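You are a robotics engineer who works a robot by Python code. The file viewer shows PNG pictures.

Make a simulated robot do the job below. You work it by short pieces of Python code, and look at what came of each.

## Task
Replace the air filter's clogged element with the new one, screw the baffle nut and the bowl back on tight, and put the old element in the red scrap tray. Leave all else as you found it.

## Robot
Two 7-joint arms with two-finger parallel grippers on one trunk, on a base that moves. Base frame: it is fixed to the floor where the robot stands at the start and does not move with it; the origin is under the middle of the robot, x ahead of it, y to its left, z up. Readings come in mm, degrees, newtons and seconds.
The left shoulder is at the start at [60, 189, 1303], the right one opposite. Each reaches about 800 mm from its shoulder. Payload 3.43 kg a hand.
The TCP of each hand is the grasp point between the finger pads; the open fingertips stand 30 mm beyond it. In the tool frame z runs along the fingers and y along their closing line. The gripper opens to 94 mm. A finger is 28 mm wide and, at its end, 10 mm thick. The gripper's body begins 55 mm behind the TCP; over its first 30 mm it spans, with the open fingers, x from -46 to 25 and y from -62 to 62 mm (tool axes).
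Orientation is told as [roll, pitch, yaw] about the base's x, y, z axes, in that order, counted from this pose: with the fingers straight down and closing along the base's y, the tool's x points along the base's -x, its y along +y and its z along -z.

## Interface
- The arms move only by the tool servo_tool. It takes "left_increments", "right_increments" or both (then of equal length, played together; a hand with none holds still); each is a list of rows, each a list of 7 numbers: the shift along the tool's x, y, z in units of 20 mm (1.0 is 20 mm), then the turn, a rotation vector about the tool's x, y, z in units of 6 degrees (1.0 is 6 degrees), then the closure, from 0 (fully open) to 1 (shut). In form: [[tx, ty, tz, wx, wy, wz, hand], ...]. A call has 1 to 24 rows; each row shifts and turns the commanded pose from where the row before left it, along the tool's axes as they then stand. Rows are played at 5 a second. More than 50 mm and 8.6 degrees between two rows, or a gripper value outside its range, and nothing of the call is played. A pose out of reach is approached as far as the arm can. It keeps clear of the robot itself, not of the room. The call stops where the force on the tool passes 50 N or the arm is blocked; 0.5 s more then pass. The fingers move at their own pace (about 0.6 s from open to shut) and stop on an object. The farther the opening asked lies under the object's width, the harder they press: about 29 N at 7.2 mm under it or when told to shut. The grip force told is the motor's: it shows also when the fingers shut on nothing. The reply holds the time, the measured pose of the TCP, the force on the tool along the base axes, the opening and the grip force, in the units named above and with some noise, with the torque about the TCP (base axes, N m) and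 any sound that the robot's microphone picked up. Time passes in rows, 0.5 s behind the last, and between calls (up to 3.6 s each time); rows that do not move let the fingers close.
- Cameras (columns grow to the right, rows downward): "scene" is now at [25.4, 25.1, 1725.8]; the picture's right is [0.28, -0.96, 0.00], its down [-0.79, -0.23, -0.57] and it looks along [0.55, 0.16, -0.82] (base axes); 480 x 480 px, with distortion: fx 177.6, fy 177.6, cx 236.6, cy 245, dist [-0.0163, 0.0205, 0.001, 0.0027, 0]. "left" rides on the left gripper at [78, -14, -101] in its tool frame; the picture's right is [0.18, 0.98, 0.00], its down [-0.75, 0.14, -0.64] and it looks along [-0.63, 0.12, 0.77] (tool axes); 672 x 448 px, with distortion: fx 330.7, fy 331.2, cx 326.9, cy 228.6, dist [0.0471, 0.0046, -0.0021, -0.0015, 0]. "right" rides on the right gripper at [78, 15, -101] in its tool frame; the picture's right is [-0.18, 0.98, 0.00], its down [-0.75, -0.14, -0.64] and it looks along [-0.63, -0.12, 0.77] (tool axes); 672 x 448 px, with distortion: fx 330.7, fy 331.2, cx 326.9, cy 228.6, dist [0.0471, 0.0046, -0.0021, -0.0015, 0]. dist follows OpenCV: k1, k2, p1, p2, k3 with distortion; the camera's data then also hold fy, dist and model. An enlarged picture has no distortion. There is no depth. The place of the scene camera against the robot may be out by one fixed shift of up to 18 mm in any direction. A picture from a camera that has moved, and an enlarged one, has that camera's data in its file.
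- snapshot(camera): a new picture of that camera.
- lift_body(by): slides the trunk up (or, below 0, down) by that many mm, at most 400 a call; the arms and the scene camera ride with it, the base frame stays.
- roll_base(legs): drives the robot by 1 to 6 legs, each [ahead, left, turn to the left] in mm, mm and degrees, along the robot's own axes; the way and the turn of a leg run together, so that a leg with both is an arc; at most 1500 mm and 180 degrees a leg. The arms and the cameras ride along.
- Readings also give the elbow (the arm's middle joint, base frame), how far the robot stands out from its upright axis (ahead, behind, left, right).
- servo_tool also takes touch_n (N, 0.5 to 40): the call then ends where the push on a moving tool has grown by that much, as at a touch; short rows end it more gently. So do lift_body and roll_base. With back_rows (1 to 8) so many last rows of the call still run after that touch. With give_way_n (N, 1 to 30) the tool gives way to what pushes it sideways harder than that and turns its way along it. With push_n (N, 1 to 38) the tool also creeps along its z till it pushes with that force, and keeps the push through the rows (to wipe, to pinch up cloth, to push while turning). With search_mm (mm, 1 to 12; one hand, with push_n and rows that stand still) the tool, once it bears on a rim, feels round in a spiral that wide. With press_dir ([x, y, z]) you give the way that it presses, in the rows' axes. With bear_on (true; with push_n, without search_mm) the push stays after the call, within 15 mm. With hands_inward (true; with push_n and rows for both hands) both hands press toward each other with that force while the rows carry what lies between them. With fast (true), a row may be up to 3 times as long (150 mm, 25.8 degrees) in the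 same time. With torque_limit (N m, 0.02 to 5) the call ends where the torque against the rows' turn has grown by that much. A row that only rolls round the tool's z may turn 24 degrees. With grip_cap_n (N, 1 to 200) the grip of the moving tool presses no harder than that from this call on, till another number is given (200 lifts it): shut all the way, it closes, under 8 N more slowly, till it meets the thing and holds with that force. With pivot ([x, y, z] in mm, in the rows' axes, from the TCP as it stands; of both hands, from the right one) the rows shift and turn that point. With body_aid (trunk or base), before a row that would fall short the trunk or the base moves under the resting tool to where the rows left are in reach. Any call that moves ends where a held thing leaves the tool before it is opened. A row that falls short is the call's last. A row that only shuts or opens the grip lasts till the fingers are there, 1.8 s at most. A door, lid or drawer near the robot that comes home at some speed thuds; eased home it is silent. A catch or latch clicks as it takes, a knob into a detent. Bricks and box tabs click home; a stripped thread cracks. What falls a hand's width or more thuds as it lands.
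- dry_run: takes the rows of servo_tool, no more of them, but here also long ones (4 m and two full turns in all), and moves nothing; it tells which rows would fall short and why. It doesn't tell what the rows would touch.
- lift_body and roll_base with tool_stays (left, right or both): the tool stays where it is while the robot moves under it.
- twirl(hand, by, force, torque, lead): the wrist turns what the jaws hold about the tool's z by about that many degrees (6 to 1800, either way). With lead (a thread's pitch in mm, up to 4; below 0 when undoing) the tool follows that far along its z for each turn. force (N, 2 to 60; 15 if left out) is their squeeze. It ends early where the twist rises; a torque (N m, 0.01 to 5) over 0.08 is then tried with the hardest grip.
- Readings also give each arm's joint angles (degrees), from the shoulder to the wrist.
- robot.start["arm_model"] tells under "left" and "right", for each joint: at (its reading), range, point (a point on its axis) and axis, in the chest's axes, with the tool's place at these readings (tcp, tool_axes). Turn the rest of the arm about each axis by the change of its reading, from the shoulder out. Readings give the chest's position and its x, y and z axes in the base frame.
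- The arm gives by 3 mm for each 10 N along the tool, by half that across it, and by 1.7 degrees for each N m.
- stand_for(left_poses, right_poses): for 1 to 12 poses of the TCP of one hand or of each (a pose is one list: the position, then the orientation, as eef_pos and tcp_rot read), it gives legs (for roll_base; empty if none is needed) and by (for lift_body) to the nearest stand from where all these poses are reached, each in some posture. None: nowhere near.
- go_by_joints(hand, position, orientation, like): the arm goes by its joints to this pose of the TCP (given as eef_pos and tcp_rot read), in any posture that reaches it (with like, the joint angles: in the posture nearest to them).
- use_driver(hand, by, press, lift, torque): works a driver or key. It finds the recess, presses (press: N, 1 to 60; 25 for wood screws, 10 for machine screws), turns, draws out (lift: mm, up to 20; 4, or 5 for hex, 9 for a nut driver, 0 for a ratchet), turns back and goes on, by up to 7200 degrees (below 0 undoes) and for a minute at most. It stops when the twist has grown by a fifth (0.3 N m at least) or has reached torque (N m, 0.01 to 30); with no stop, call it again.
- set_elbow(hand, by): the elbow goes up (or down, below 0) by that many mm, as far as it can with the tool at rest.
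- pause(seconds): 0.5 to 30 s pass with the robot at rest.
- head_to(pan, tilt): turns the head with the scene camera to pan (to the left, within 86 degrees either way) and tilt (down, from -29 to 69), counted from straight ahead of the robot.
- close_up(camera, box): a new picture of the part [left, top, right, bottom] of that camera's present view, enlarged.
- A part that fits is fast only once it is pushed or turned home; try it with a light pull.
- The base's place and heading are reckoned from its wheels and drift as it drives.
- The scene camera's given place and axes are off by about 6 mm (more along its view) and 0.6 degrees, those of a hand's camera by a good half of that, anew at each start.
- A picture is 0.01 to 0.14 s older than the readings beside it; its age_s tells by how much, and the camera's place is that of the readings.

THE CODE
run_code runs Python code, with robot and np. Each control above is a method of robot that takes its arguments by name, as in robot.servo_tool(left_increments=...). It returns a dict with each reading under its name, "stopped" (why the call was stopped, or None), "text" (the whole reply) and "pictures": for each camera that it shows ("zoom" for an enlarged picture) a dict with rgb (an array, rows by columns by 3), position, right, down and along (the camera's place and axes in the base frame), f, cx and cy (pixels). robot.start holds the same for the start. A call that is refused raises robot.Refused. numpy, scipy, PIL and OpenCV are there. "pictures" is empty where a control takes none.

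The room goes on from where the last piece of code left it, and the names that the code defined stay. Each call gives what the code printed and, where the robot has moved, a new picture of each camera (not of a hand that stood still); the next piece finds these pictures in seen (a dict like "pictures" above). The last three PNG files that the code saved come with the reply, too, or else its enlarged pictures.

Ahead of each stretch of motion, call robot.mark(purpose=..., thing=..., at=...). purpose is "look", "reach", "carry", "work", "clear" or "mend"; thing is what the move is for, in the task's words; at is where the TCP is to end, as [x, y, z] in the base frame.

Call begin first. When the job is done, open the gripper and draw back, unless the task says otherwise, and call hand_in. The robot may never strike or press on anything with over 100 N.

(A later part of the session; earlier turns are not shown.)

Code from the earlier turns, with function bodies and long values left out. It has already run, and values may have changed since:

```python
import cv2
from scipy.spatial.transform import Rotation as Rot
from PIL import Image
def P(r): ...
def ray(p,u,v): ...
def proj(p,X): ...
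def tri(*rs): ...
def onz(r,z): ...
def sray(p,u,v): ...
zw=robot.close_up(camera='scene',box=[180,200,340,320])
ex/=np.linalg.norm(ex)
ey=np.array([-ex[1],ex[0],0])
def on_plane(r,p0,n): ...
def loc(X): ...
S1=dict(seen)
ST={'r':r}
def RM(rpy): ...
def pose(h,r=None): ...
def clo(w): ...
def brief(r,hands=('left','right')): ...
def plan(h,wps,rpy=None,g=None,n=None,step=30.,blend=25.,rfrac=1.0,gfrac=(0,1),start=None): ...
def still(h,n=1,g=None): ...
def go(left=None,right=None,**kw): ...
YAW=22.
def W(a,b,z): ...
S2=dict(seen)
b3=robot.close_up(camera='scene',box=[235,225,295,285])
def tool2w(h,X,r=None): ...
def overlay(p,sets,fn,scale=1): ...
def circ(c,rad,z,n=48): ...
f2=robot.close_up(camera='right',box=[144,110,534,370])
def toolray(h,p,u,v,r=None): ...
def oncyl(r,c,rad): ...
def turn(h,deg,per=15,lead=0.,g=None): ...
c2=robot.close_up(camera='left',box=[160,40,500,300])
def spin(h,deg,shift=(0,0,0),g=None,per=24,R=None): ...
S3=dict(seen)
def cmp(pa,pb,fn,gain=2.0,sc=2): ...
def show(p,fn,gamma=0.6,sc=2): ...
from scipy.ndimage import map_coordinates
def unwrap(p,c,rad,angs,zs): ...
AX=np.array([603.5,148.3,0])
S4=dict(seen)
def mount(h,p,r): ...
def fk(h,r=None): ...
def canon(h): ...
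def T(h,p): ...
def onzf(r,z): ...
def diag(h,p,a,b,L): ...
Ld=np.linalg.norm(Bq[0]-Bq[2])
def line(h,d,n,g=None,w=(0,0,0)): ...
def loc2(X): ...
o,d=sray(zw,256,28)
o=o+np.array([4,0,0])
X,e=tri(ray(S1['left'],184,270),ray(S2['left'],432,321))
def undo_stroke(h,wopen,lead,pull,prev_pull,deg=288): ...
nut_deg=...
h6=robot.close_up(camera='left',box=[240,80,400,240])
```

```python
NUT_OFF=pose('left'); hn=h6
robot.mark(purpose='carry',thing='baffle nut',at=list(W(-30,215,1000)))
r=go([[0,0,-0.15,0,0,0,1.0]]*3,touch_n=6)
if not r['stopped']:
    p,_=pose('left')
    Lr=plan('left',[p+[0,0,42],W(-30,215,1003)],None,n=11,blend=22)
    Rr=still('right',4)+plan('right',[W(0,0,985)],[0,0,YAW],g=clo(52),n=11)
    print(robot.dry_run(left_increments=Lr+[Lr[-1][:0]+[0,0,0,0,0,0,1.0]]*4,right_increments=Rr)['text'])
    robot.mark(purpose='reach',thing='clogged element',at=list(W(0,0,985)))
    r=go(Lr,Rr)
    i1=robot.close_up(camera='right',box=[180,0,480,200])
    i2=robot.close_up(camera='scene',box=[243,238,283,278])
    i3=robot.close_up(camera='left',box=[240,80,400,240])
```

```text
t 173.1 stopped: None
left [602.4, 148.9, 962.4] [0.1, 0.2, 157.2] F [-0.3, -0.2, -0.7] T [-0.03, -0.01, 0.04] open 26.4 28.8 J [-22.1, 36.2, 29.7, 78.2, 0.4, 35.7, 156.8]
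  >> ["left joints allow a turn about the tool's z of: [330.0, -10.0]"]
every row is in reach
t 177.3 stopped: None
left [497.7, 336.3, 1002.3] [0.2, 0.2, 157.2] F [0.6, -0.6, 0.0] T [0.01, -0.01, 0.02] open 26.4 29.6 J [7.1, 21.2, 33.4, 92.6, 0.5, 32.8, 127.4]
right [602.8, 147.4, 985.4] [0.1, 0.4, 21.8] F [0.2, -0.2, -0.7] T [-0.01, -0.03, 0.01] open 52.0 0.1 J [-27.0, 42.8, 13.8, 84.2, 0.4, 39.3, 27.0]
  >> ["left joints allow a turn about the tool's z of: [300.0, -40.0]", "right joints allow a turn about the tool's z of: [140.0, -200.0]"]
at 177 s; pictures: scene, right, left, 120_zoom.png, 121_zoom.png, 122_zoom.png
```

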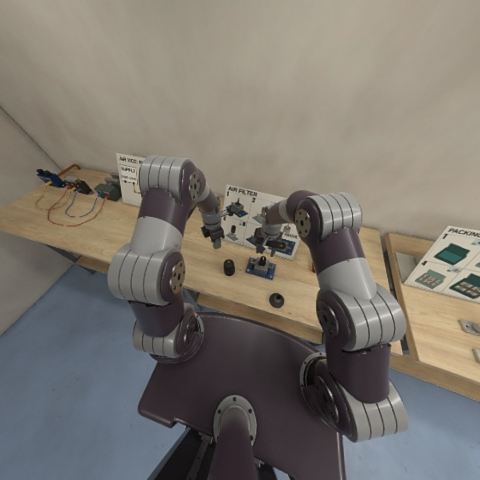

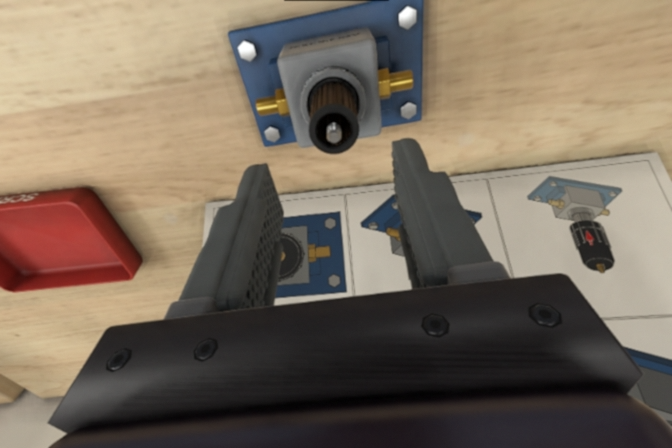

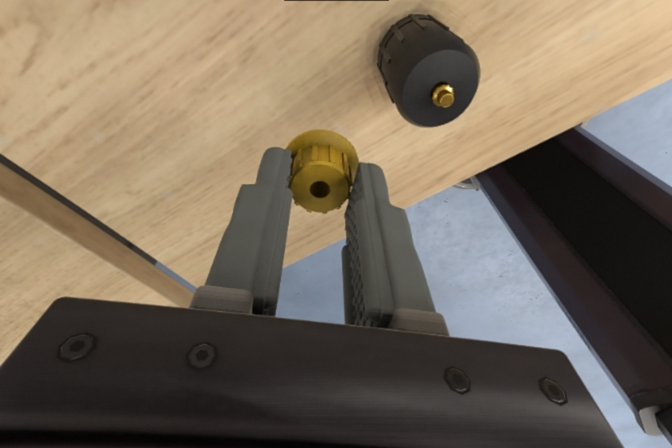

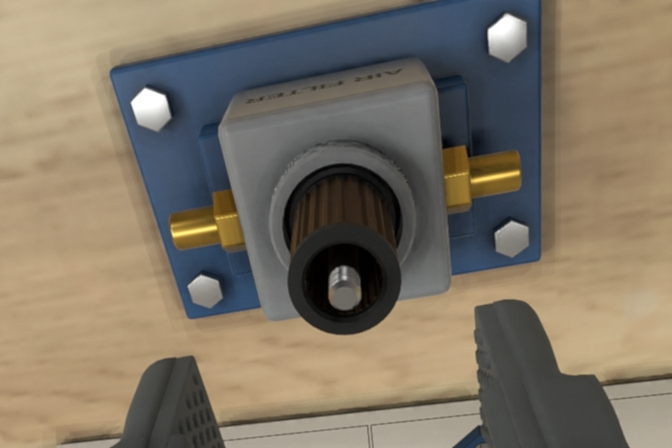

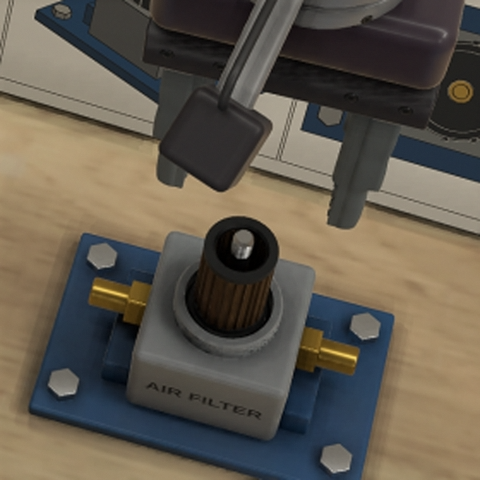

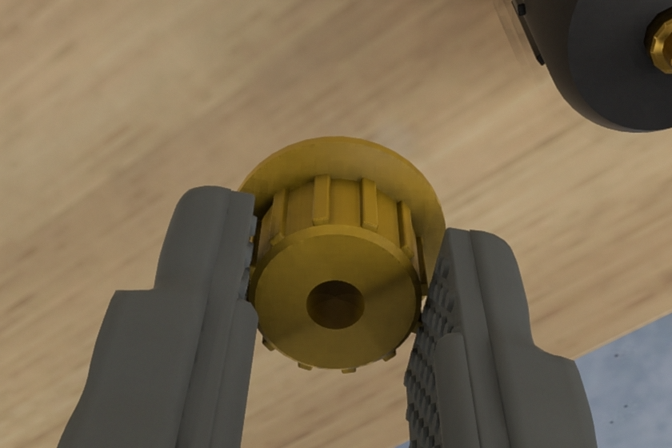

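```python
r_i=ST['r']
print('bolts',diag('right',i1,(151,108),(511,238),Ld),diag('right',i1,(205,291),(506,37),Ld))
q=T('right',i1)
for z in (66,70,74,78,82): print('top',onzf(ray(q,344.5,278),z).round(2),np.linalg.norm(onzf(ray(q,288,280),z)-onzf(ray(q,401,276),z)).round(1),'stud',onzf(ray(q,344.5,296),z-8).round(2))
Bw=[onz(ray(i1,*uv),819) for uv in [(151,108),(205,291),(511,238),(506,37)]];print(np.mean(Bw,0),np.linalg.norm(Bw[0]-Bw[2]))
j1=robot.close_up(camera='right',box=[280,60,400,160]);show(j1,'f1.png')
print('tray',[onz(ray(seen['right'],*uv),832) for uv in [(88,192),(143,263),(13,291)]])
print('tray',[onz(ray(f2,u/2,v/2),832) for u,v in [(700,335),(732,563),(350,602)]],[onz(ray(f2,u/2,v/2),808) for u,v in [(700,288)]])
```

```text
bolts [ -2.55   3.28 171.99] [ -2.71   3.05 171.96]
top [ 6.02  4.4  66.  ] 26.3 stud [ 5.27  4.14 58.  ]
top [ 4.32  4.17 70.  ] 26.9 stud [ 3.46  3.89 62.  ]
top [ 2.61  3.94 74.  ] 27.5 stud [ 1.65  3.64 66.  ]
top [ 0.91  3.71 78.  ] 28.2 stud [-0.15  3.4  70.  ]
top [-0.79  3.48 82.  ] 28.8 stud [-1.96  3.15 74.  ]
[602.75 150.25 819.  ] 130.18160392313501
tray [array([735.1, -45.5, 832. ]), array([820.8, -12.4, 832. ]), array([ 893.8, -156.4,  832. ])]
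tray [array([748.9, -59.6, 832. ]), array([847.8, -24.1, 832. ]), array([ 896.4, -161.3,  832. ])] [array([747.3, -58.7, 808. ])]
at 177 s; pictures: f1.png
```

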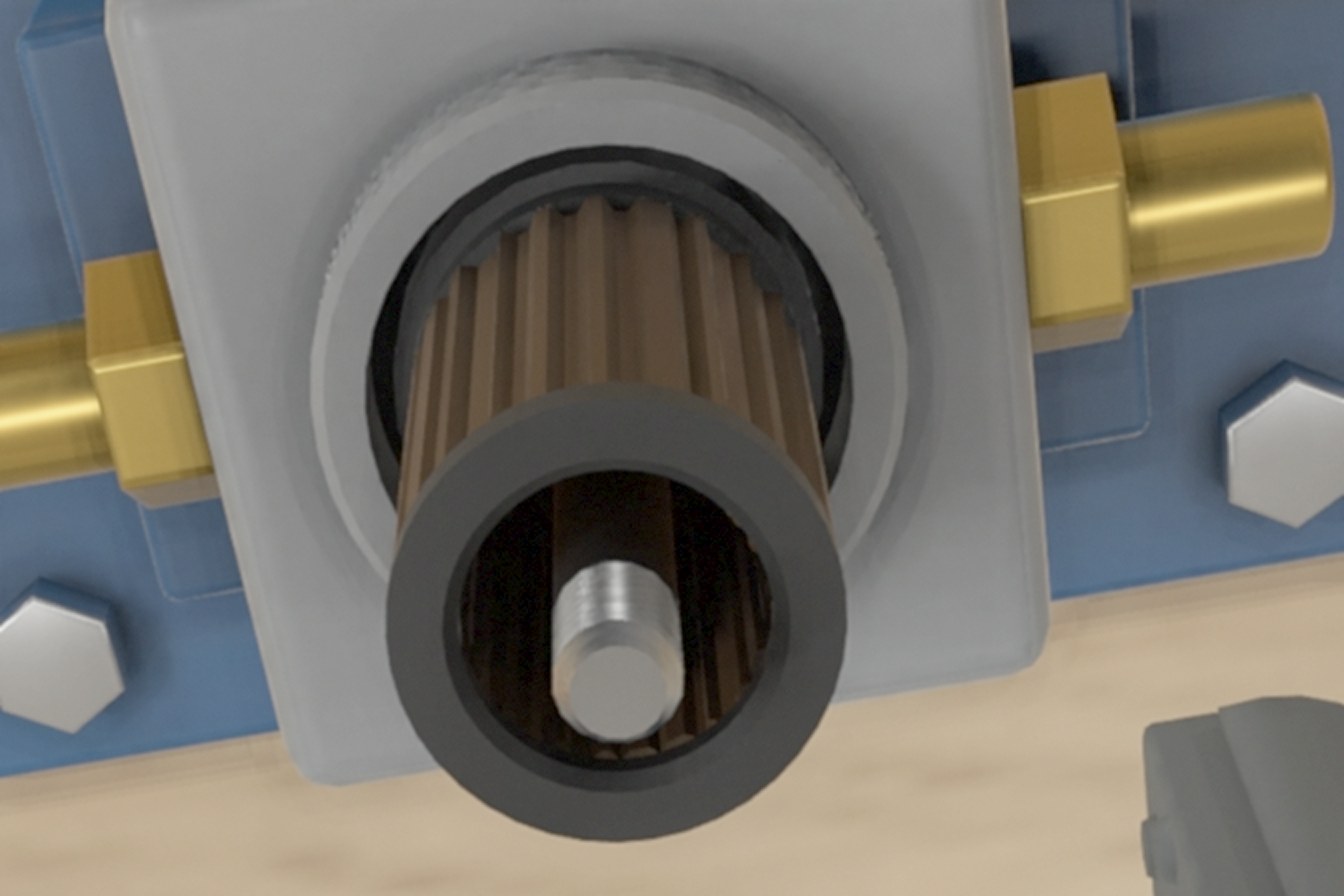

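```python
robot.mark(purpose='reach',thing='clogged element',at=list(W(0,0,911)))
r=go(right=line('right',[-1.0,0.3,74],6,g=clo(44)))
k1=robot.close_up(camera='right',box=[250,80,410,280])
r=go(right=still('right',4,1.0),grip_cap_n=12)
EL_POSE=pose('right'); r_el=r
k2=robot.close_up(camera='right',box=[250,80,410,280])
k3=robot.close_up(camera='right',box=[150,0,510,240])
```

```text
t 179.2 stopped: None
right [603.2, 148.5, 911.9] [-0.1, 0.3, 21.7] F [-0.4, 0.6, -1.0] T [0.0, 0.02, -0.01] open 43.6 0.0 J [-27.1, 52.1, 16.4, 79.2, 0.1, 32.5, 27.3]
  >> ["right joints allow a turn about the tool's z of: [140.0, -200.0]"]
t 180.9 stopped: None
right [603.6, 148.3, 912.3] [-0.1, 0.1, 21.9] F [0.0, 0.2, -0.6] T [-0.01, -0.01, -0.02] open 28.6 10.0 J [-27.1, 51.9, 16.4, 79.4, -0.1, 32.3, 27.5]
  >> ["right joints allow a turn about the tool's z of: [140.0, -200.0]"]
at 181 s; pictures: scene, right, 126_zoom.png, 128_zoom.png, 129_zoom.png
```

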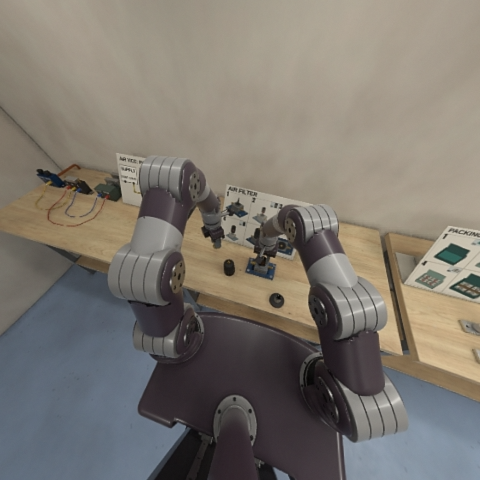

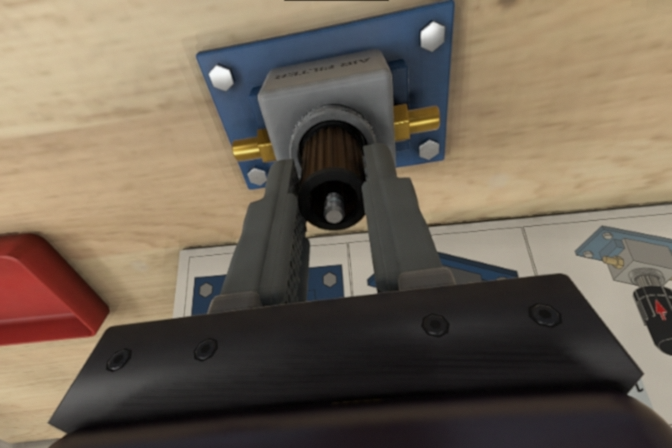

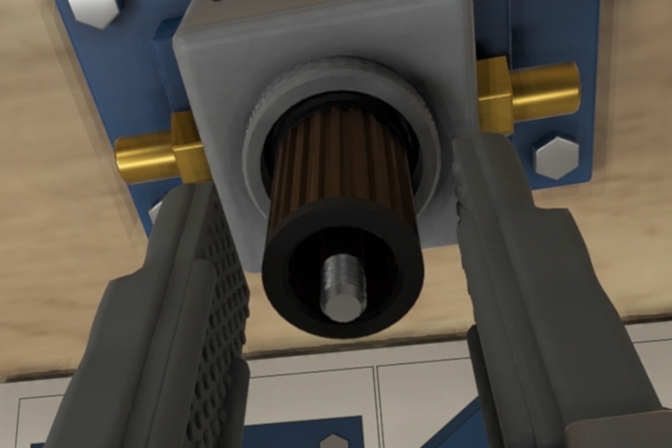

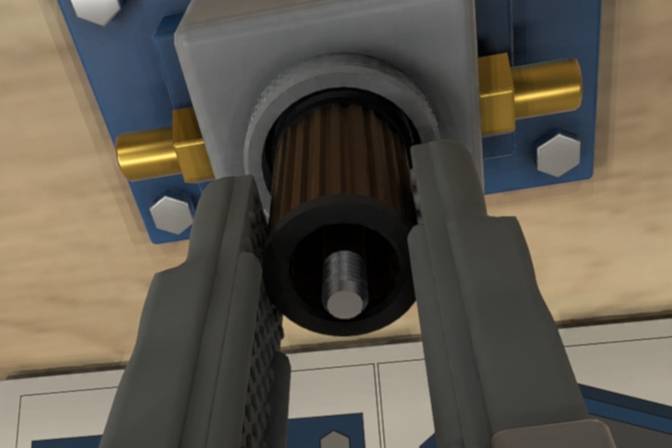

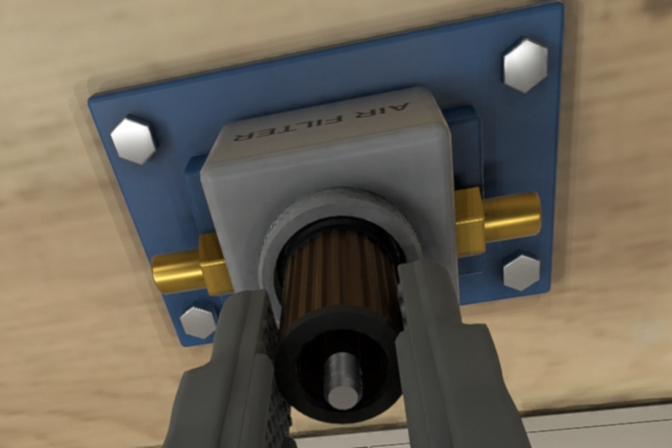

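```python
TRAY=np.array([818,-110,0.])
robot.mark(purpose='carry',thing='clogged element',at=list(TRAY+[0,0,865]))
p,Rr_=pose('right')
rows=plan('right',[p+[0,0,100],TRAY+[0,0,985],TRAY+[0,0,880]],[0,0,YAW],step=34,blend=30,start=(p+[0,0,12],Rr_))
print(len(rows),robot.dry_run(right_increments=[[0,0,-0.6,0,0,0,1]]+rows+[[0,0,1.2,0,0,0,1]])['text'])
r=go(right=[[0,0,-0.2,0,0,0,1.0]]*3,touch_n=8)
k4=robot.close_up(camera='right',box=[250,80,410,280])
```

```text
20 every row is in reach
t 181.9 stopped: None
right [605.0, 150.1, 924.9] [-0.1, 0.1, 21.9] F [-0.5, 0.7, -0.4] T [0.02, -0.01, -0.03] open 28.6 10.3 J [-27.2, 50.4, 16.1, 80.2, -0.1, 33.4, 27.6]
  >> ["right joints allow a turn about the tool's z of: [140.0, -200.0]"]
at 182 s; pictures: scene, right, 133_zoom.png
```

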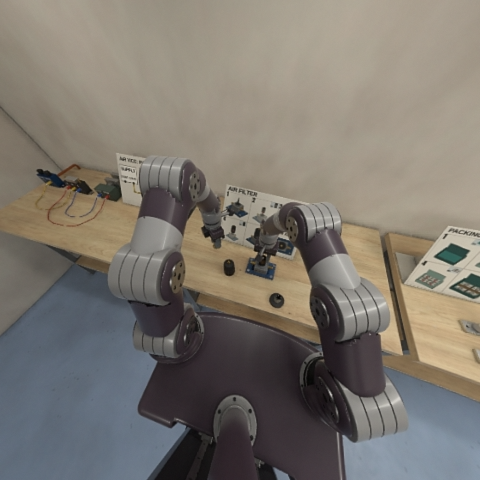

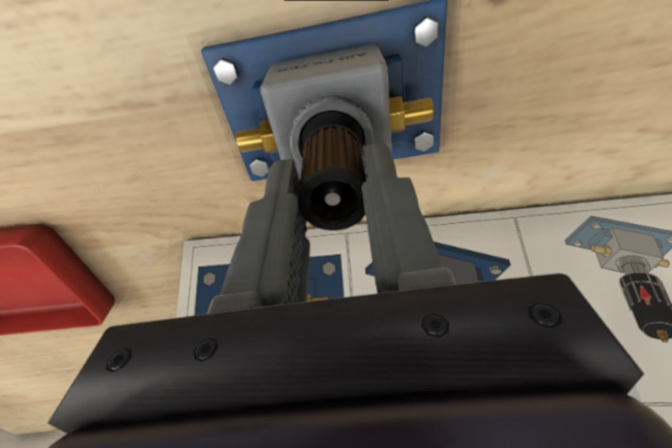

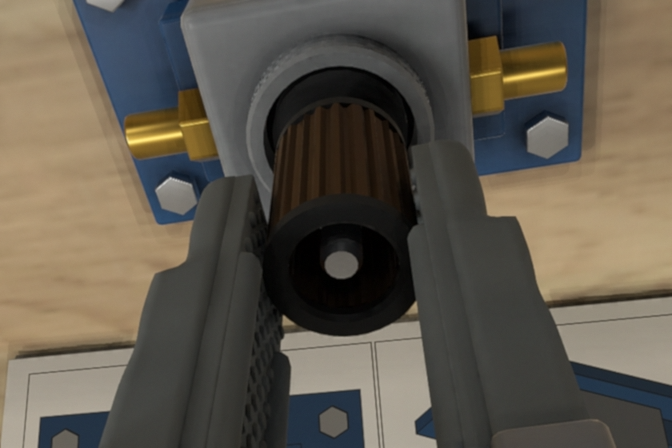

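```python
r=go(right=rows)
k5=robot.close_up(camera='scene',box=[238,238,288,288])
```

```text
t 186.9 stopped: None
right [818.7, -109.0, 878.0] [0.4, 0.0, 21.9] F [0.6, 1.0, -0.4] T [0.0, -0.03, 0.0] open 28.6 9.9 J [12.3, 68.7, 10.3, 57.5, 0.5, 43.4, -12.3]
  >> ["right joints allow a turn about the tool's z of: [180.0, -160.0]"]
at 187 s; pictures: scene, right, 136_zoom.png
```

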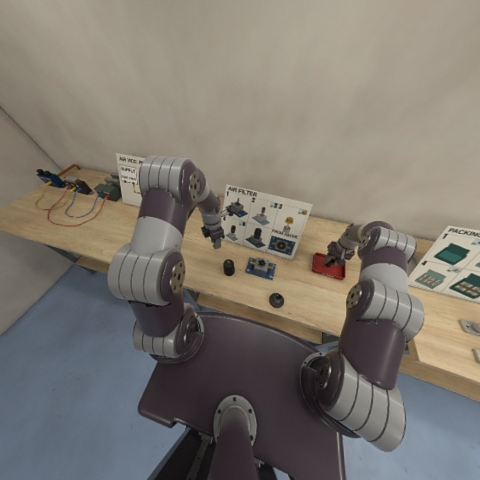

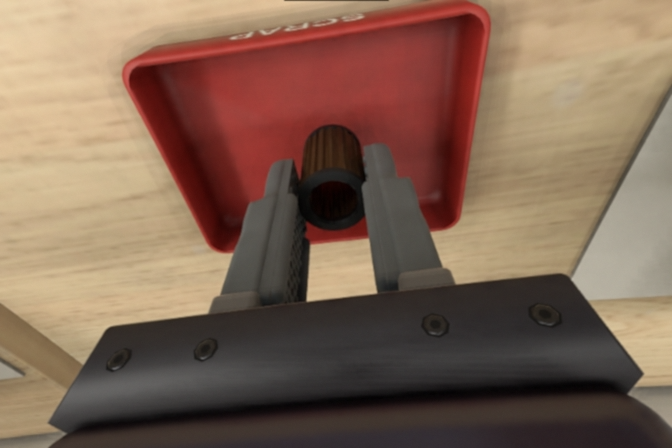

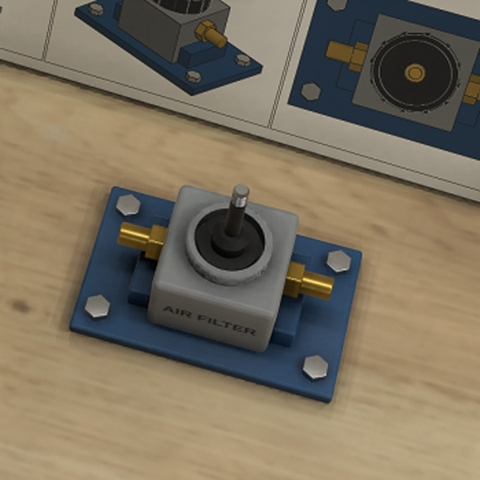

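```python
r=go(right=[[0,0,0.2,0,0,0,1.0]]*2+[[0,0,0.1,0,0,0,1.0]]*8,touch_n=2.5)
k6=robot.close_up(camera='right',box=[250,80,410,280])
zz=robot.close_up(camera='scene',box=[257,280,297,320])
print(onz(ray(S1['right'],309,75),860),onz(ray(S1['right'],309,75),856),onz(ray(S1['right'],310,56),812))
```

```text
t 189.5 stopped: stopped in row 10 (right hand): the force on the tool changed by as much as was asked; the commanded pose now lies on the row's line, as far along as the tool got
right [818.7, -108.2, 857.8] [0.4, 0.0, 21.9] F [-0.1, -0.8, 0.7] T [-0.03, -0.04, 0.01] open 28.6 10.2 J [12.2, 72.1, 10.2, 55.1, 0.5, 42.5, -12.3]
  >> ["right joints allow a turn about the tool's z of: [180.0, -160.0]", "stopped in row 10 (right hand): the force on the tool changed by as much as was asked; the commanded pose now lies on the row's line, as far along as the tool got"]
[510.1   2.8 860. ] [511.3   2.8 856. ] [510.1   1.6 812. ]
at 190 s; pictures: scene, right, 139_zoom.png, 140_zoom.png
```

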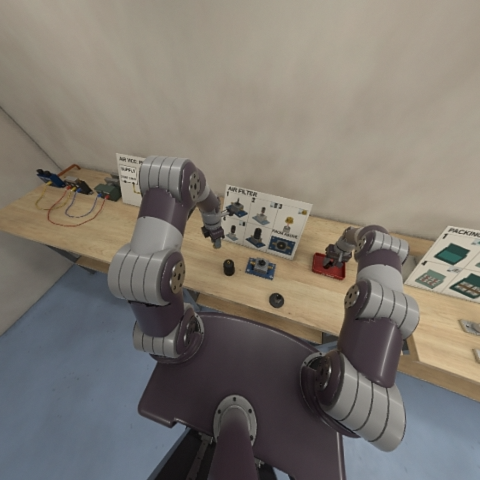

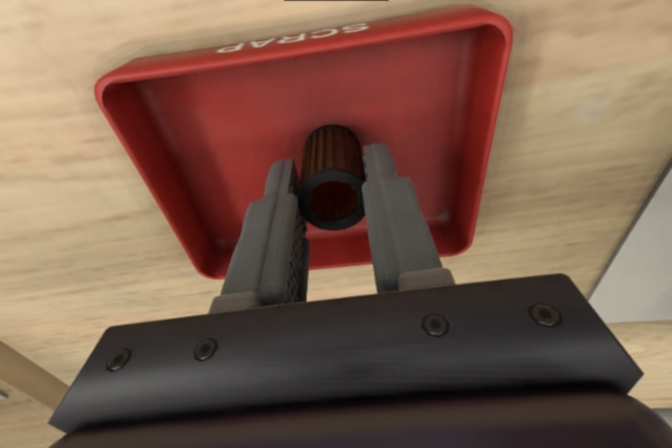

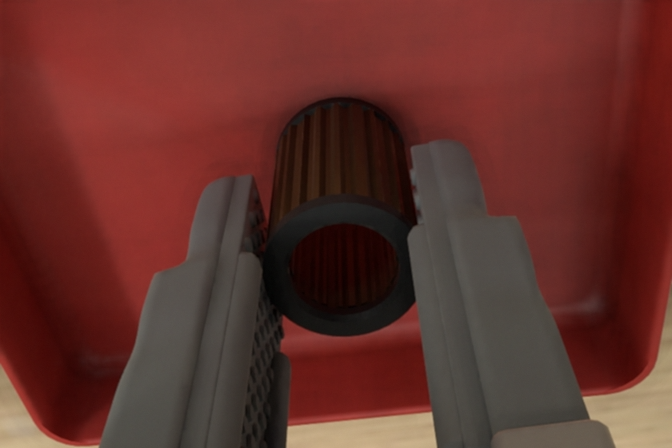

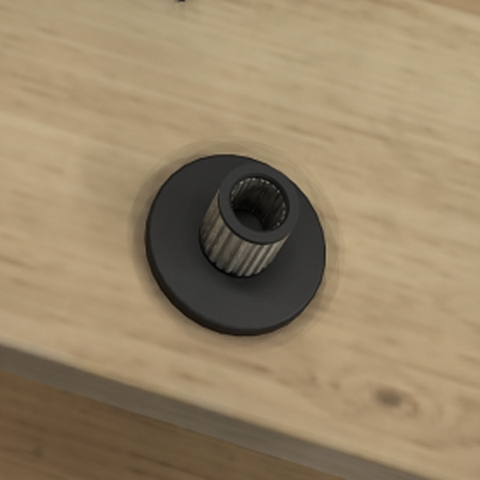

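```python
robot.mark(purpose='clear',thing='clogged element',at=list(TRAY+[0,0,920]))
r=go(right=still('right',2,clo(46)))
NEW=np.array([510.5,0.5,0])
robot.mark(purpose='reach',thing='new element',at=list(NEW+[0,0,866]))
p,_=pose('right')
rows=plan('right',[p+[0,0,80],NEW+[0,0,945],NEW+[0,0,912]],[0,0,YAW],step=38,blend=32)
print(len(rows),robot.dry_run(right_increments=rows+[[0,0,2.4,0,0,0,0.5]])['text'])
r=go(right=rows)
m1=robot.close_up(camera='right',box=[250,60,410,260])
zt2=robot.close_up(camera='scene',box=[305,240,355,290])
```

```text
t 190.3 stopped: None
right [818.8, -108.6, 857.7] [0.4, 0.0, 21.9] F [0.6, -0.7, 0.4] T [0.01, 0.0, -0.01] open 45.4 0.1 J [12.3, 72.2, 10.2, 55.0, 0.4, 42.6, -12.3]
  >> ["right joints allow a turn about the tool's z of: [180.0, -160.0]"]
15 every row is in reach
t 194.5 stopped: None
right [511.3, -0.2, 910.3] [-0.2, -0.1, 22.4] F [-0.8, -0.1, -0.2] T [-0.04, -0.01, 0.01] open 45.4 0.0 J [-22.0, 27.0, 37.4, 111.0, -2.0, 4.5, 23.8]
  >> ["right joints allow a turn about the tool's z of: [150.0, -350.0]"]
at 195 s; pictures: scene, right, 145_zoom.png, 146_zoom.png
```

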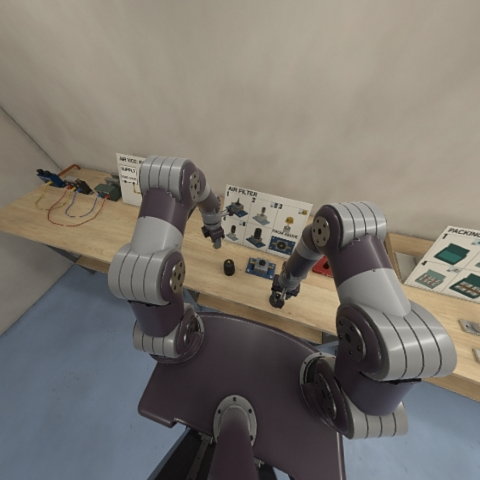

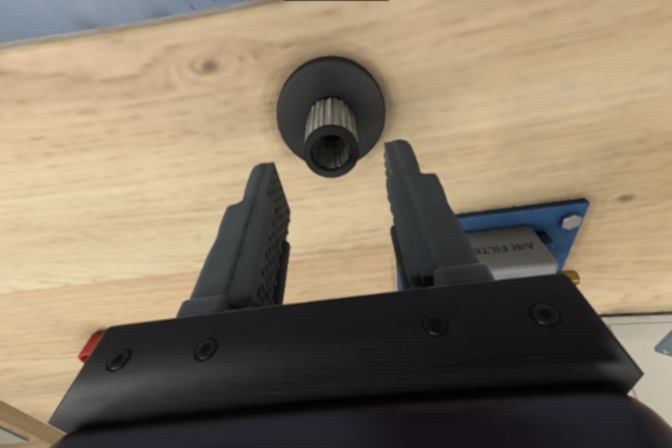

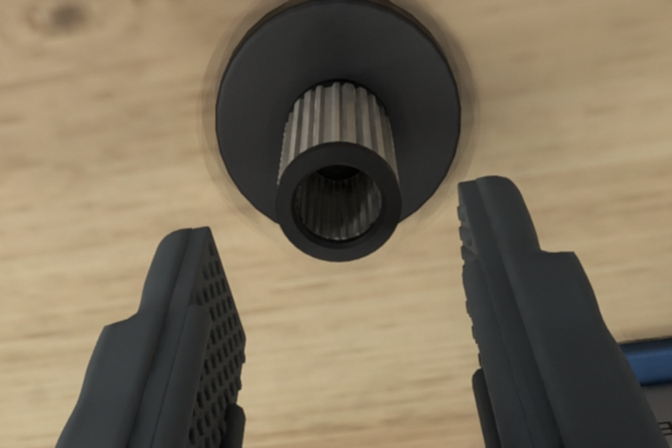

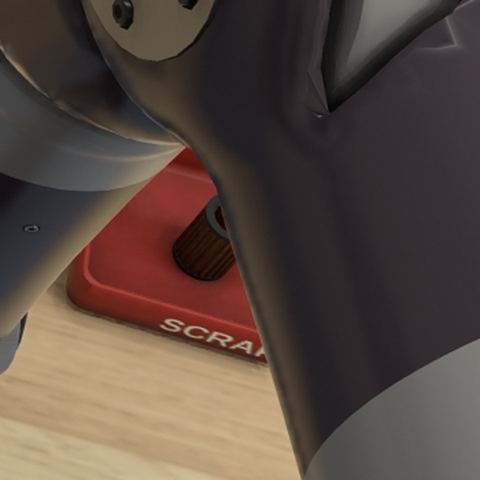

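```python
from scipy.optimize import least_squares
def fit_ring(h,p,c0,R,angs,w=2.0,sign=1,it=3):
    """fit a circle of radius R (axis along the tool's z) to dark-to-light edges"""
    q=T(h,p); g=cv2.GaussianBlur(np.array(P(p)['rgb']).astype(float).mean(2),(0,0),0.8); c=np.array(c0,float)
    for _ in range(it):
        rays=[]
        for a in np.radians(angs):
            rr=np.linspace(R-w,R+w,81); X=np.stack([c[0]+rr*np.cos(a),c[1]+rr*np.sin(a),np.full_like(rr,c[2])],1)
            uv=proj(q,X); v=map_coordinates(g,[uv[:,1],uv[:,0]],order=1); k=np.argmax(sign*np.gradient(v)); rays.append(ray(q,*uv[k]))
        f=lambda c:[np.linalg.norm(onzf(r_,c[2])[:2]-c[:2])-R for r_ in rays]
        s=least_squares(f,c,loss='soft_l1',f_scale=0.1); c=s.x; w=max(0.8,w*0.6)
    return c.round(2),np.median(np.abs(s.fun)).round(3)
A=np.arange(80,281,5)
c_old0,e=fit_ring('right',i1,[-1,3.5,82],14.5,A);print(c_old0,e)
c_old1,e=fit_ring('right',k1,[0,3.2,9],14.5,A);print(c_old1,e)
c0=onzf(ray(T('right',m1),338,201),52);print(c0)
c_new,e=fit_ring('right',m1,c0,14.5,np.arange(95,266,5));print(c_new,e)
overlay(T('right',m1),[(circ(c_new,14.5,c_new[2]),(255,0,0)),(circ(c_new,14.5,c_new[2]+45),(0,255,0))],'f1.png',2)
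overlay(T('right',k1),[(circ(c_old1,14.5,c_old1[2]),(255,0,0)),(circ(c_old1,14.5,c_old1[2]+45),(0,255,0))],'f2.png',2)
```

```text
[-1.99  3.11 81.88] 0.043
[-0.45  1.95  8.07] 0.038
[ 0.90479994  1.75718527 52.        ]
[-2.93  1.1  56.72] 0.041
at 195 s; pictures: f1.png, f2.png
```

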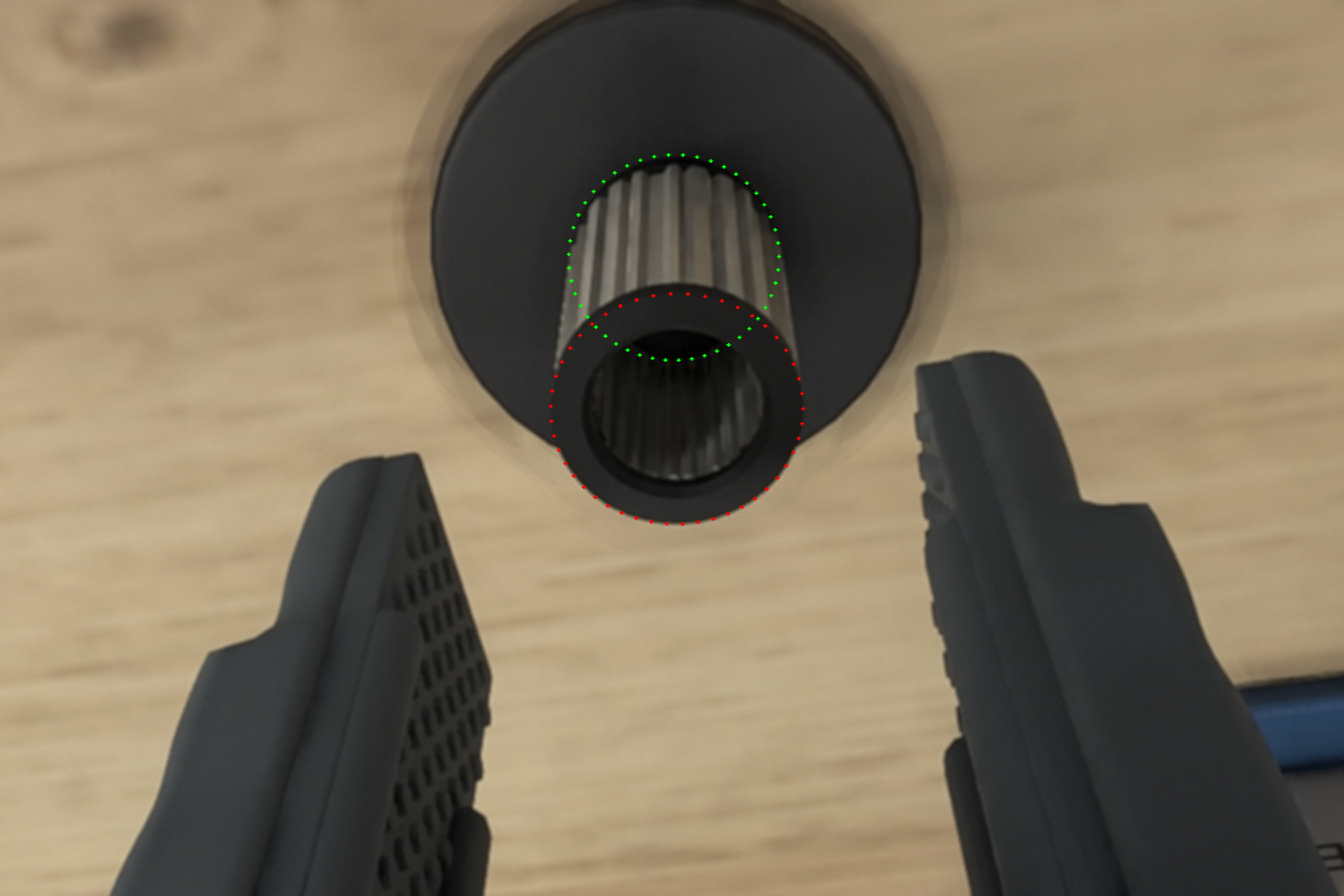

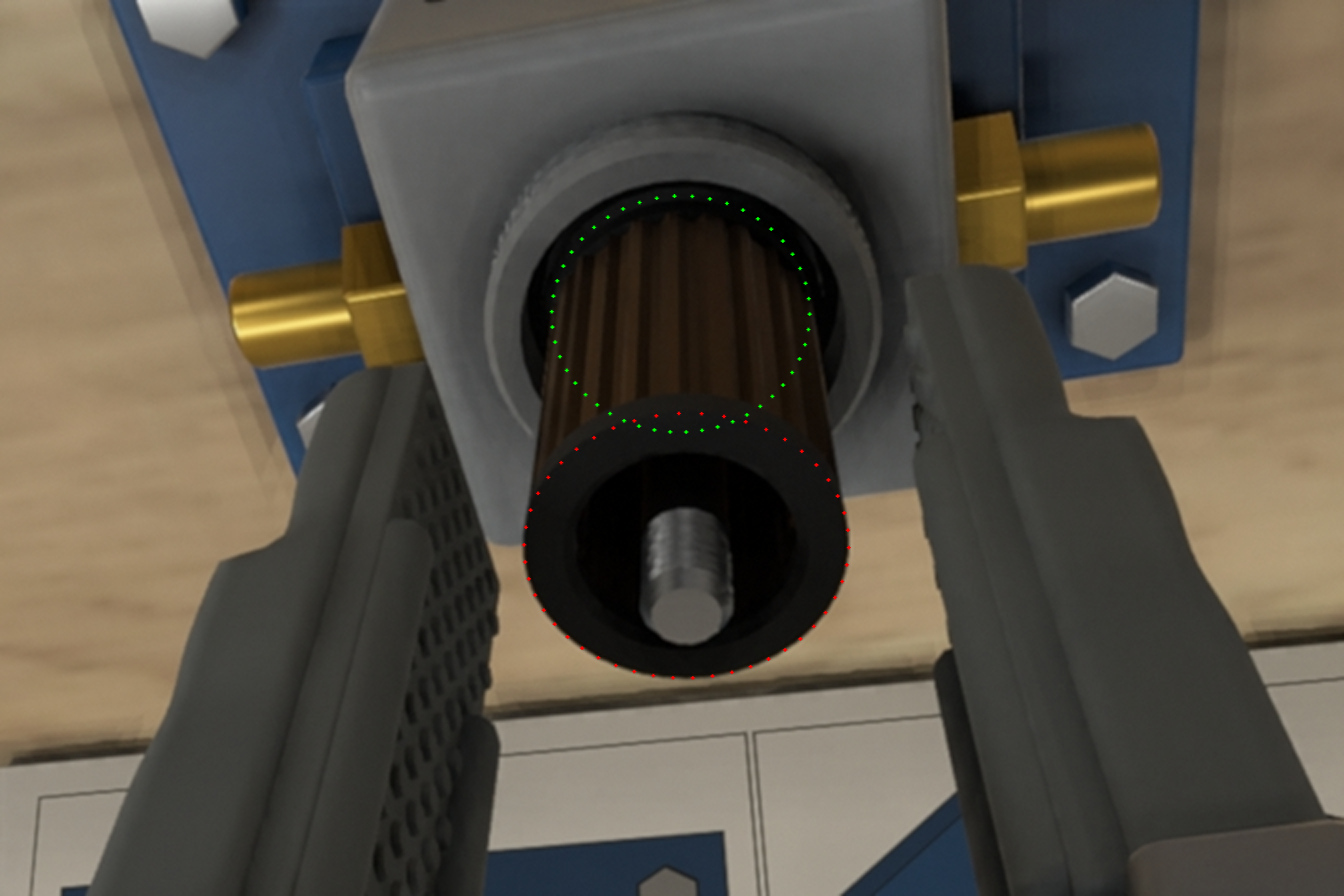

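```python
r=go(right=line('right',[-2.6,-1.5,48.6],5,g=clo(42)))
m2=robot.close_up(camera='right',box=[250,80,410,280])
c_new1,e=fit_ring('right',m2,[0,2,8],14.5,np.arange(95,266,5));print(c_new1,e)
r=go(right=still('right',4,1.0),grip_cap_n=12)
m3=robot.close_up(camera='right',box=[250,80,410,280])
cmp(k6,m3,'f1.png',2.5)
```

```text
t 196.3 stopped: None
right [513.5, -0.9, 863.7] [0.0, 0.2, 22.3] F [-0.1, -0.6, 0.2] T [-0.02, 0.03, 0.04] open 42.2 0.0 J [-21.4, 34.0, 42.8, 102.7, -4.4, 0.4, 25.7]
  >> ["right joints allow a turn about the tool's z of: [310.0, -350.0]"]
[-0.89  2.6   8.89] 0.03
t 198.4 stopped: None
right [514.2, -1.2, 862.8] [0.0, -0.2, 22.4] F [0.3, -0.3, -0.6] T [0.02, -0.01, 0.0] open 28.6 11.1 J [-21.3, 33.6, 43.3, 102.5, -4.4, 0.2, 25.5]
  >> ["right joints allow a turn about the tool's z of: [310.0, -350.0]"]
at 198 s; pictures: scene, right, f1.png
```

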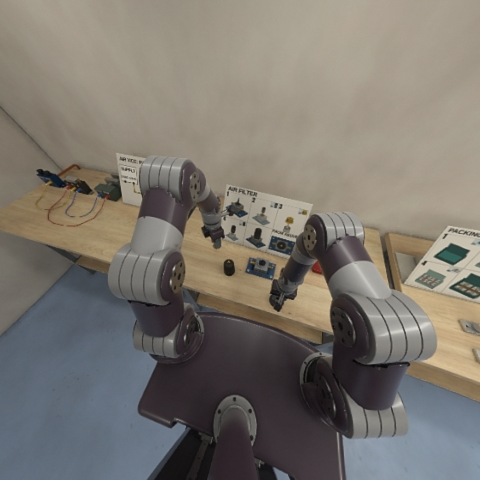

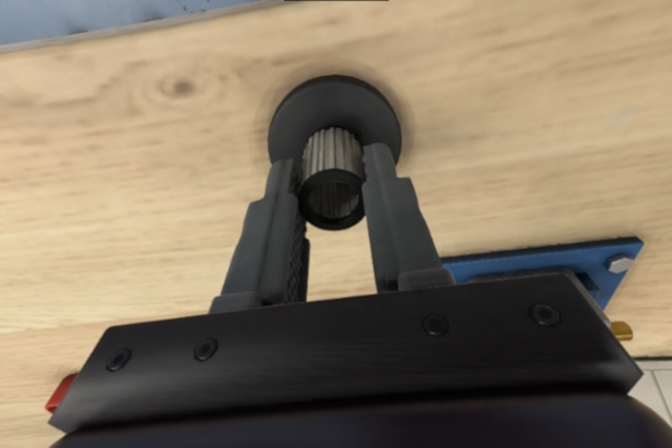

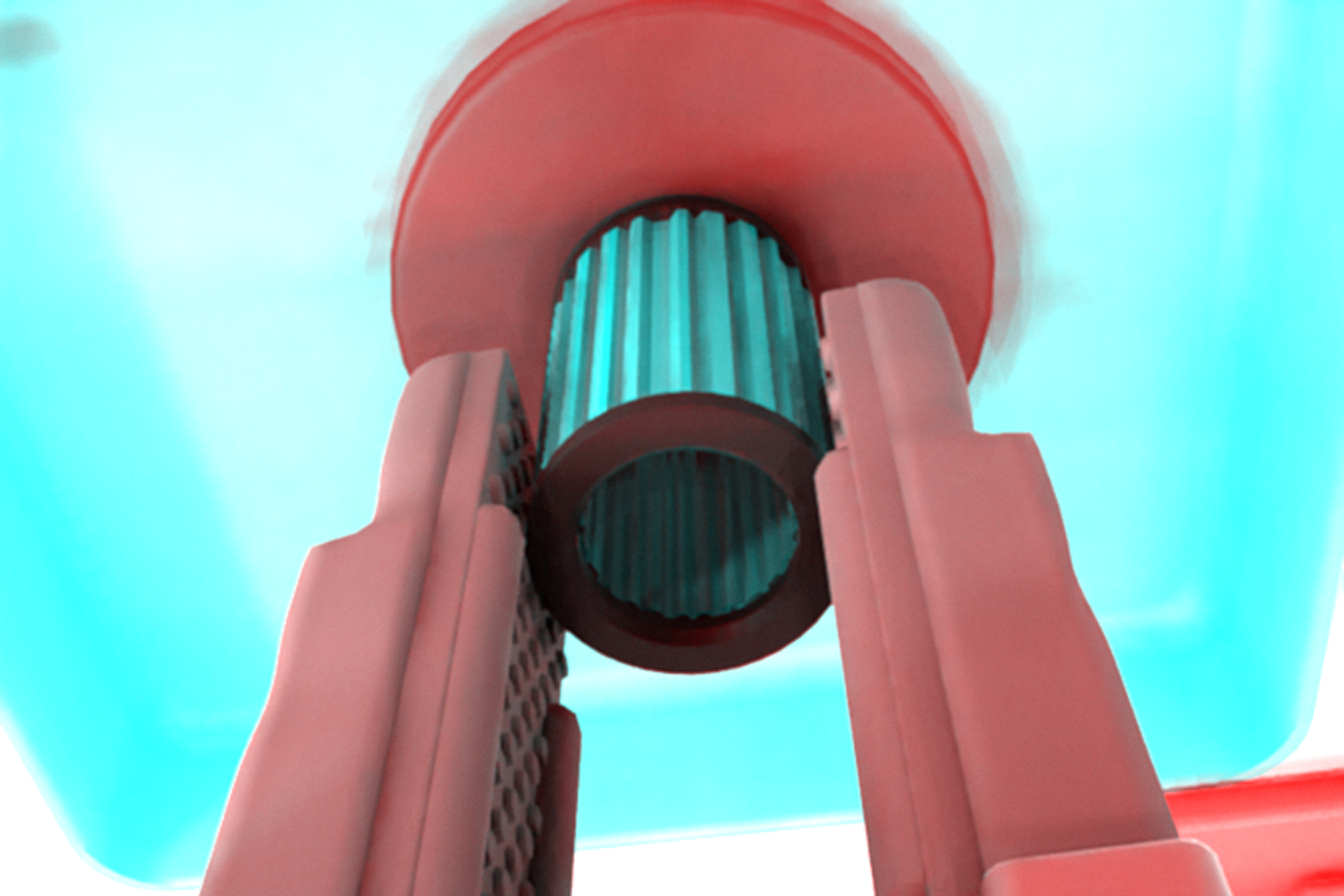

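```python
robot.mark(purpose='carry',thing='new element',at=list(W(0,0,912)))
r=go(right=line('right',[0,0,-32],4))
m4=robot.close_up(camera='right',box=[250,40,410,280])
```

```text
t 199.6 stopped: None
right [513.4, -1.5, 895.6] [0.0, -0.2, 22.4] F [-1.0, -0.7, -1.0] T [-0.02, -0.03, 0.02] open 28.6 11.3 J [-21.3, 29.0, 40.5, 107.5, -2.3, 2.8, 23.5]
  >> ["right joints allow a turn about the tool's z of: [310.0, -350.0]"]
at 200 s; pictures: scene, right, 154_zoom.png
```

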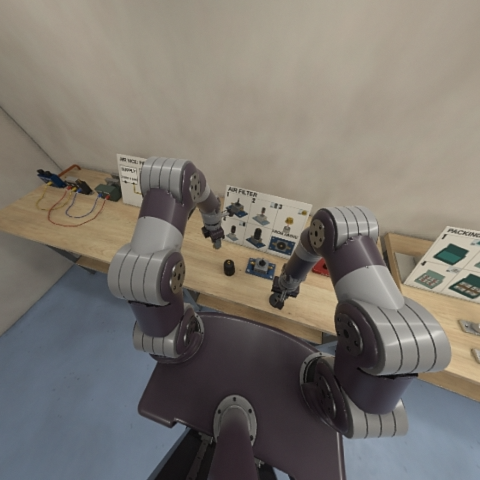

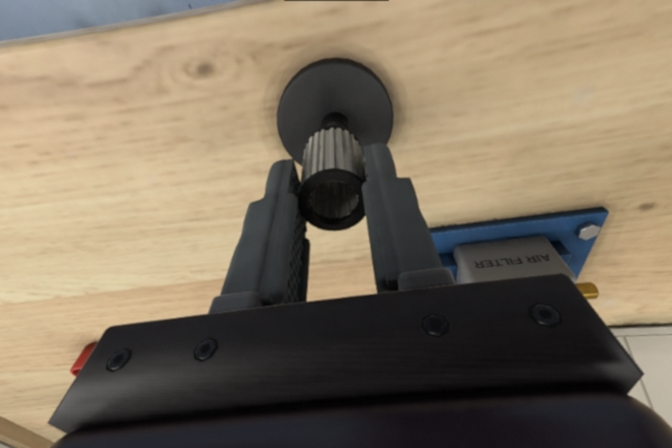

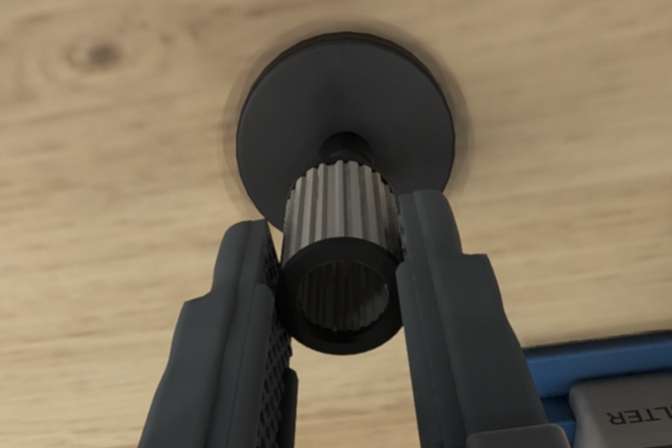

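```python
p,_=pose('right')
TG=np.array([603.8,148.6,0])
rows=plan('right',[p+[0,0,60],TG+[-30,-48,1003],TG+[0,0,1003],TG+[0,0,934]],[0,0,21.9],step=26,blend=20)
print(len(rows),robot.dry_run(right_increments=rows)['text'])
r=go(right=rows)
n1=robot.close_up(camera='right',box=[150,0,510,240])
```

```text
16 every row is in reach
t 203.3 stopped: None
right [605.5, 149.4, 932.6] [-0.4, 0.3, 21.8] F [0.1, -0.6, 0.3] T [-0.01, 0.02, -0.02] open 28.6 11.3 J [-27.2, 47.5, 21.0, 76.6, -0.4, 35.2, 27.9]
  >> ["right joints allow a turn about the tool's z of: [140.0, -200.0]"]
at 203 s; pictures: scene, right, 158_zoom.png
```

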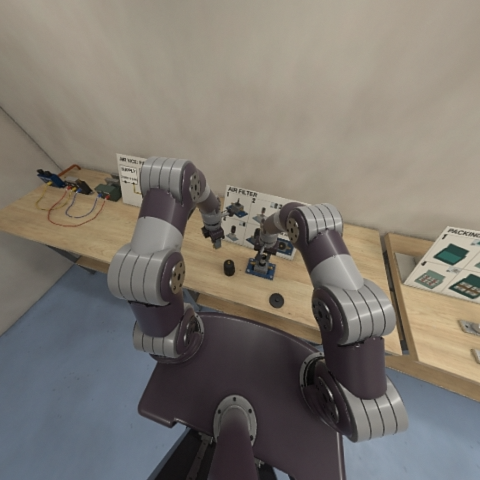

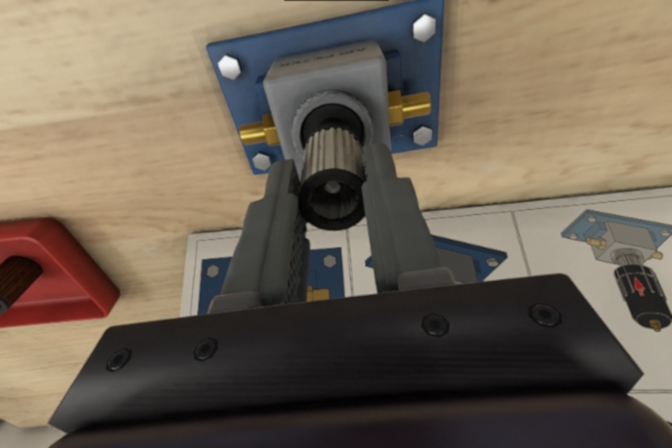

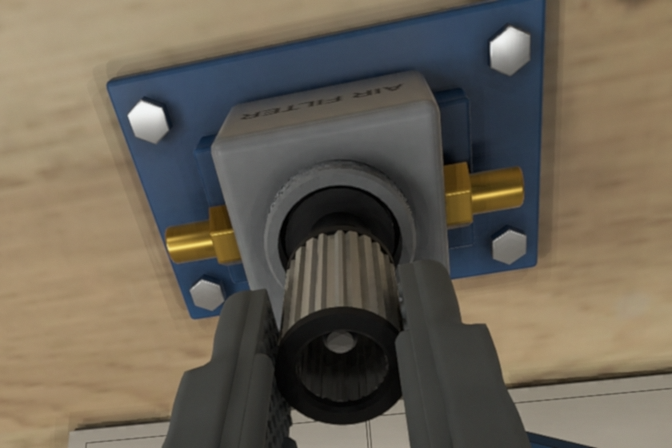

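```python
def blob(p,uv,rad=26):
    g=np.array(P(p)['rgb']).astype(float); red=g[...,0]
    u,v=uv; yy,xx=np.mgrid[:g.shape[0],:g.shape[1]]; m=(xx-u)**2+(yy-v)**2<rad**2
    th=(np.percentile(red[m],10)+np.percentile(red[(xx-u)**2+(yy-v)**2<100],25))/2+8
    w=m&(red>th); n,lab=cv2.connectedComponents(w.astype(np.uint8)); w=lab==lab[int(v),int(u)]
    return float(xx[w].mean()),float(yy[w].mean())
def plate(h,p,uvs,L=(63.2,114.2)):
    q=T(h,p); pts=[blob(p,uv) for uv in uvs]
    obj=np.array([[-L[0]/2,-L[1]/2,0],[L[0]/2,-L[1]/2,0],[L[0]/2,L[1]/2,0],[-L[0]/2,L[1]/2,0]])*np.array([-1,1,1])
    def f(x):
        X=obj@Rot.from_euler('z',x[3],degrees=True).as_matrix().T+x[:3]
        return (proj(q,X)-np.array(pts)).ravel()
    s=least_squares(f,[0,0,100,0]); return s.x.round(2),np.abs(s.fun).max().round(2)
ref=plate('right',k3,[(133,140),(198,322),(521,272),(526,66)]);print(ref)
now=plate('right',n1,[(148,121),(207,294),(509,246),(510,50)]);print(now)
print('first',plate('right',i1,[(151,108),(205,291),(511,238),(506,37)]))
print(now[0]-ref[0])
```

```text
(array([ 1.17,  3.02, 94.44,  0.64]), np.float64(0.6))
(array([  1.48,   3.16, 114.32,   0.58]), np.float64(0.68))
first (array([ -1.1 ,   3.36, 166.66,   0.54]), np.float64(0.42))
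[ 0.31  0.14 19.88 -0.06]
at 203 s; pictures: none, as the robot has not moved
```

```python
r=go(right=[[0.025,0.005,0.2,0,0,0,1.0]]+[[0,0,0.2,0,0,0,1.0]]*2+[[0,0,0.1,0,0,0,1.0]]*7,touch_n=4)
n2=robot.close_up(camera='right',box=[150,0,510,240])
n3=robot.close_up(camera='right',box=[250,80,410,280])
print(plate('right',n2,[(133,140),(198,322),(521,272),(526,66)]))
cmp(k2,n3,'f1.png',2.)
Image.fromarray(P(n3)['rgb']).save('f2.png')
```

```text
t 205.7 stopped: stopped in row 10 (right hand): the force on the tool changed by as much as was asked; the commanded pose now lies on the row's line, as far along as the tool got
right [604.8, 149.3, 912.4] [-0.4, 0.3, 21.8] F [-0.2, 1.1, -0.1] T [-0.01, 0.0, 0.0] open 28.6 11.4 J [-27.2, 50.1, 21.5, 75.2, -0.4, 33.5, 27.9]
  >> ["right joints allow a turn about the tool's z of: [140.0, -200.0]", "stopped in row 10 (right hand): the force on the tool changed by as much as was asked; the commanded pose now lies on the row's line, as far along as the tool got"]
(array([ 1.08,  2.96, 94.71,  0.63]), np.float64(0.69))
at 206 s; pictures: scene, right, f1.png, f2.png
```

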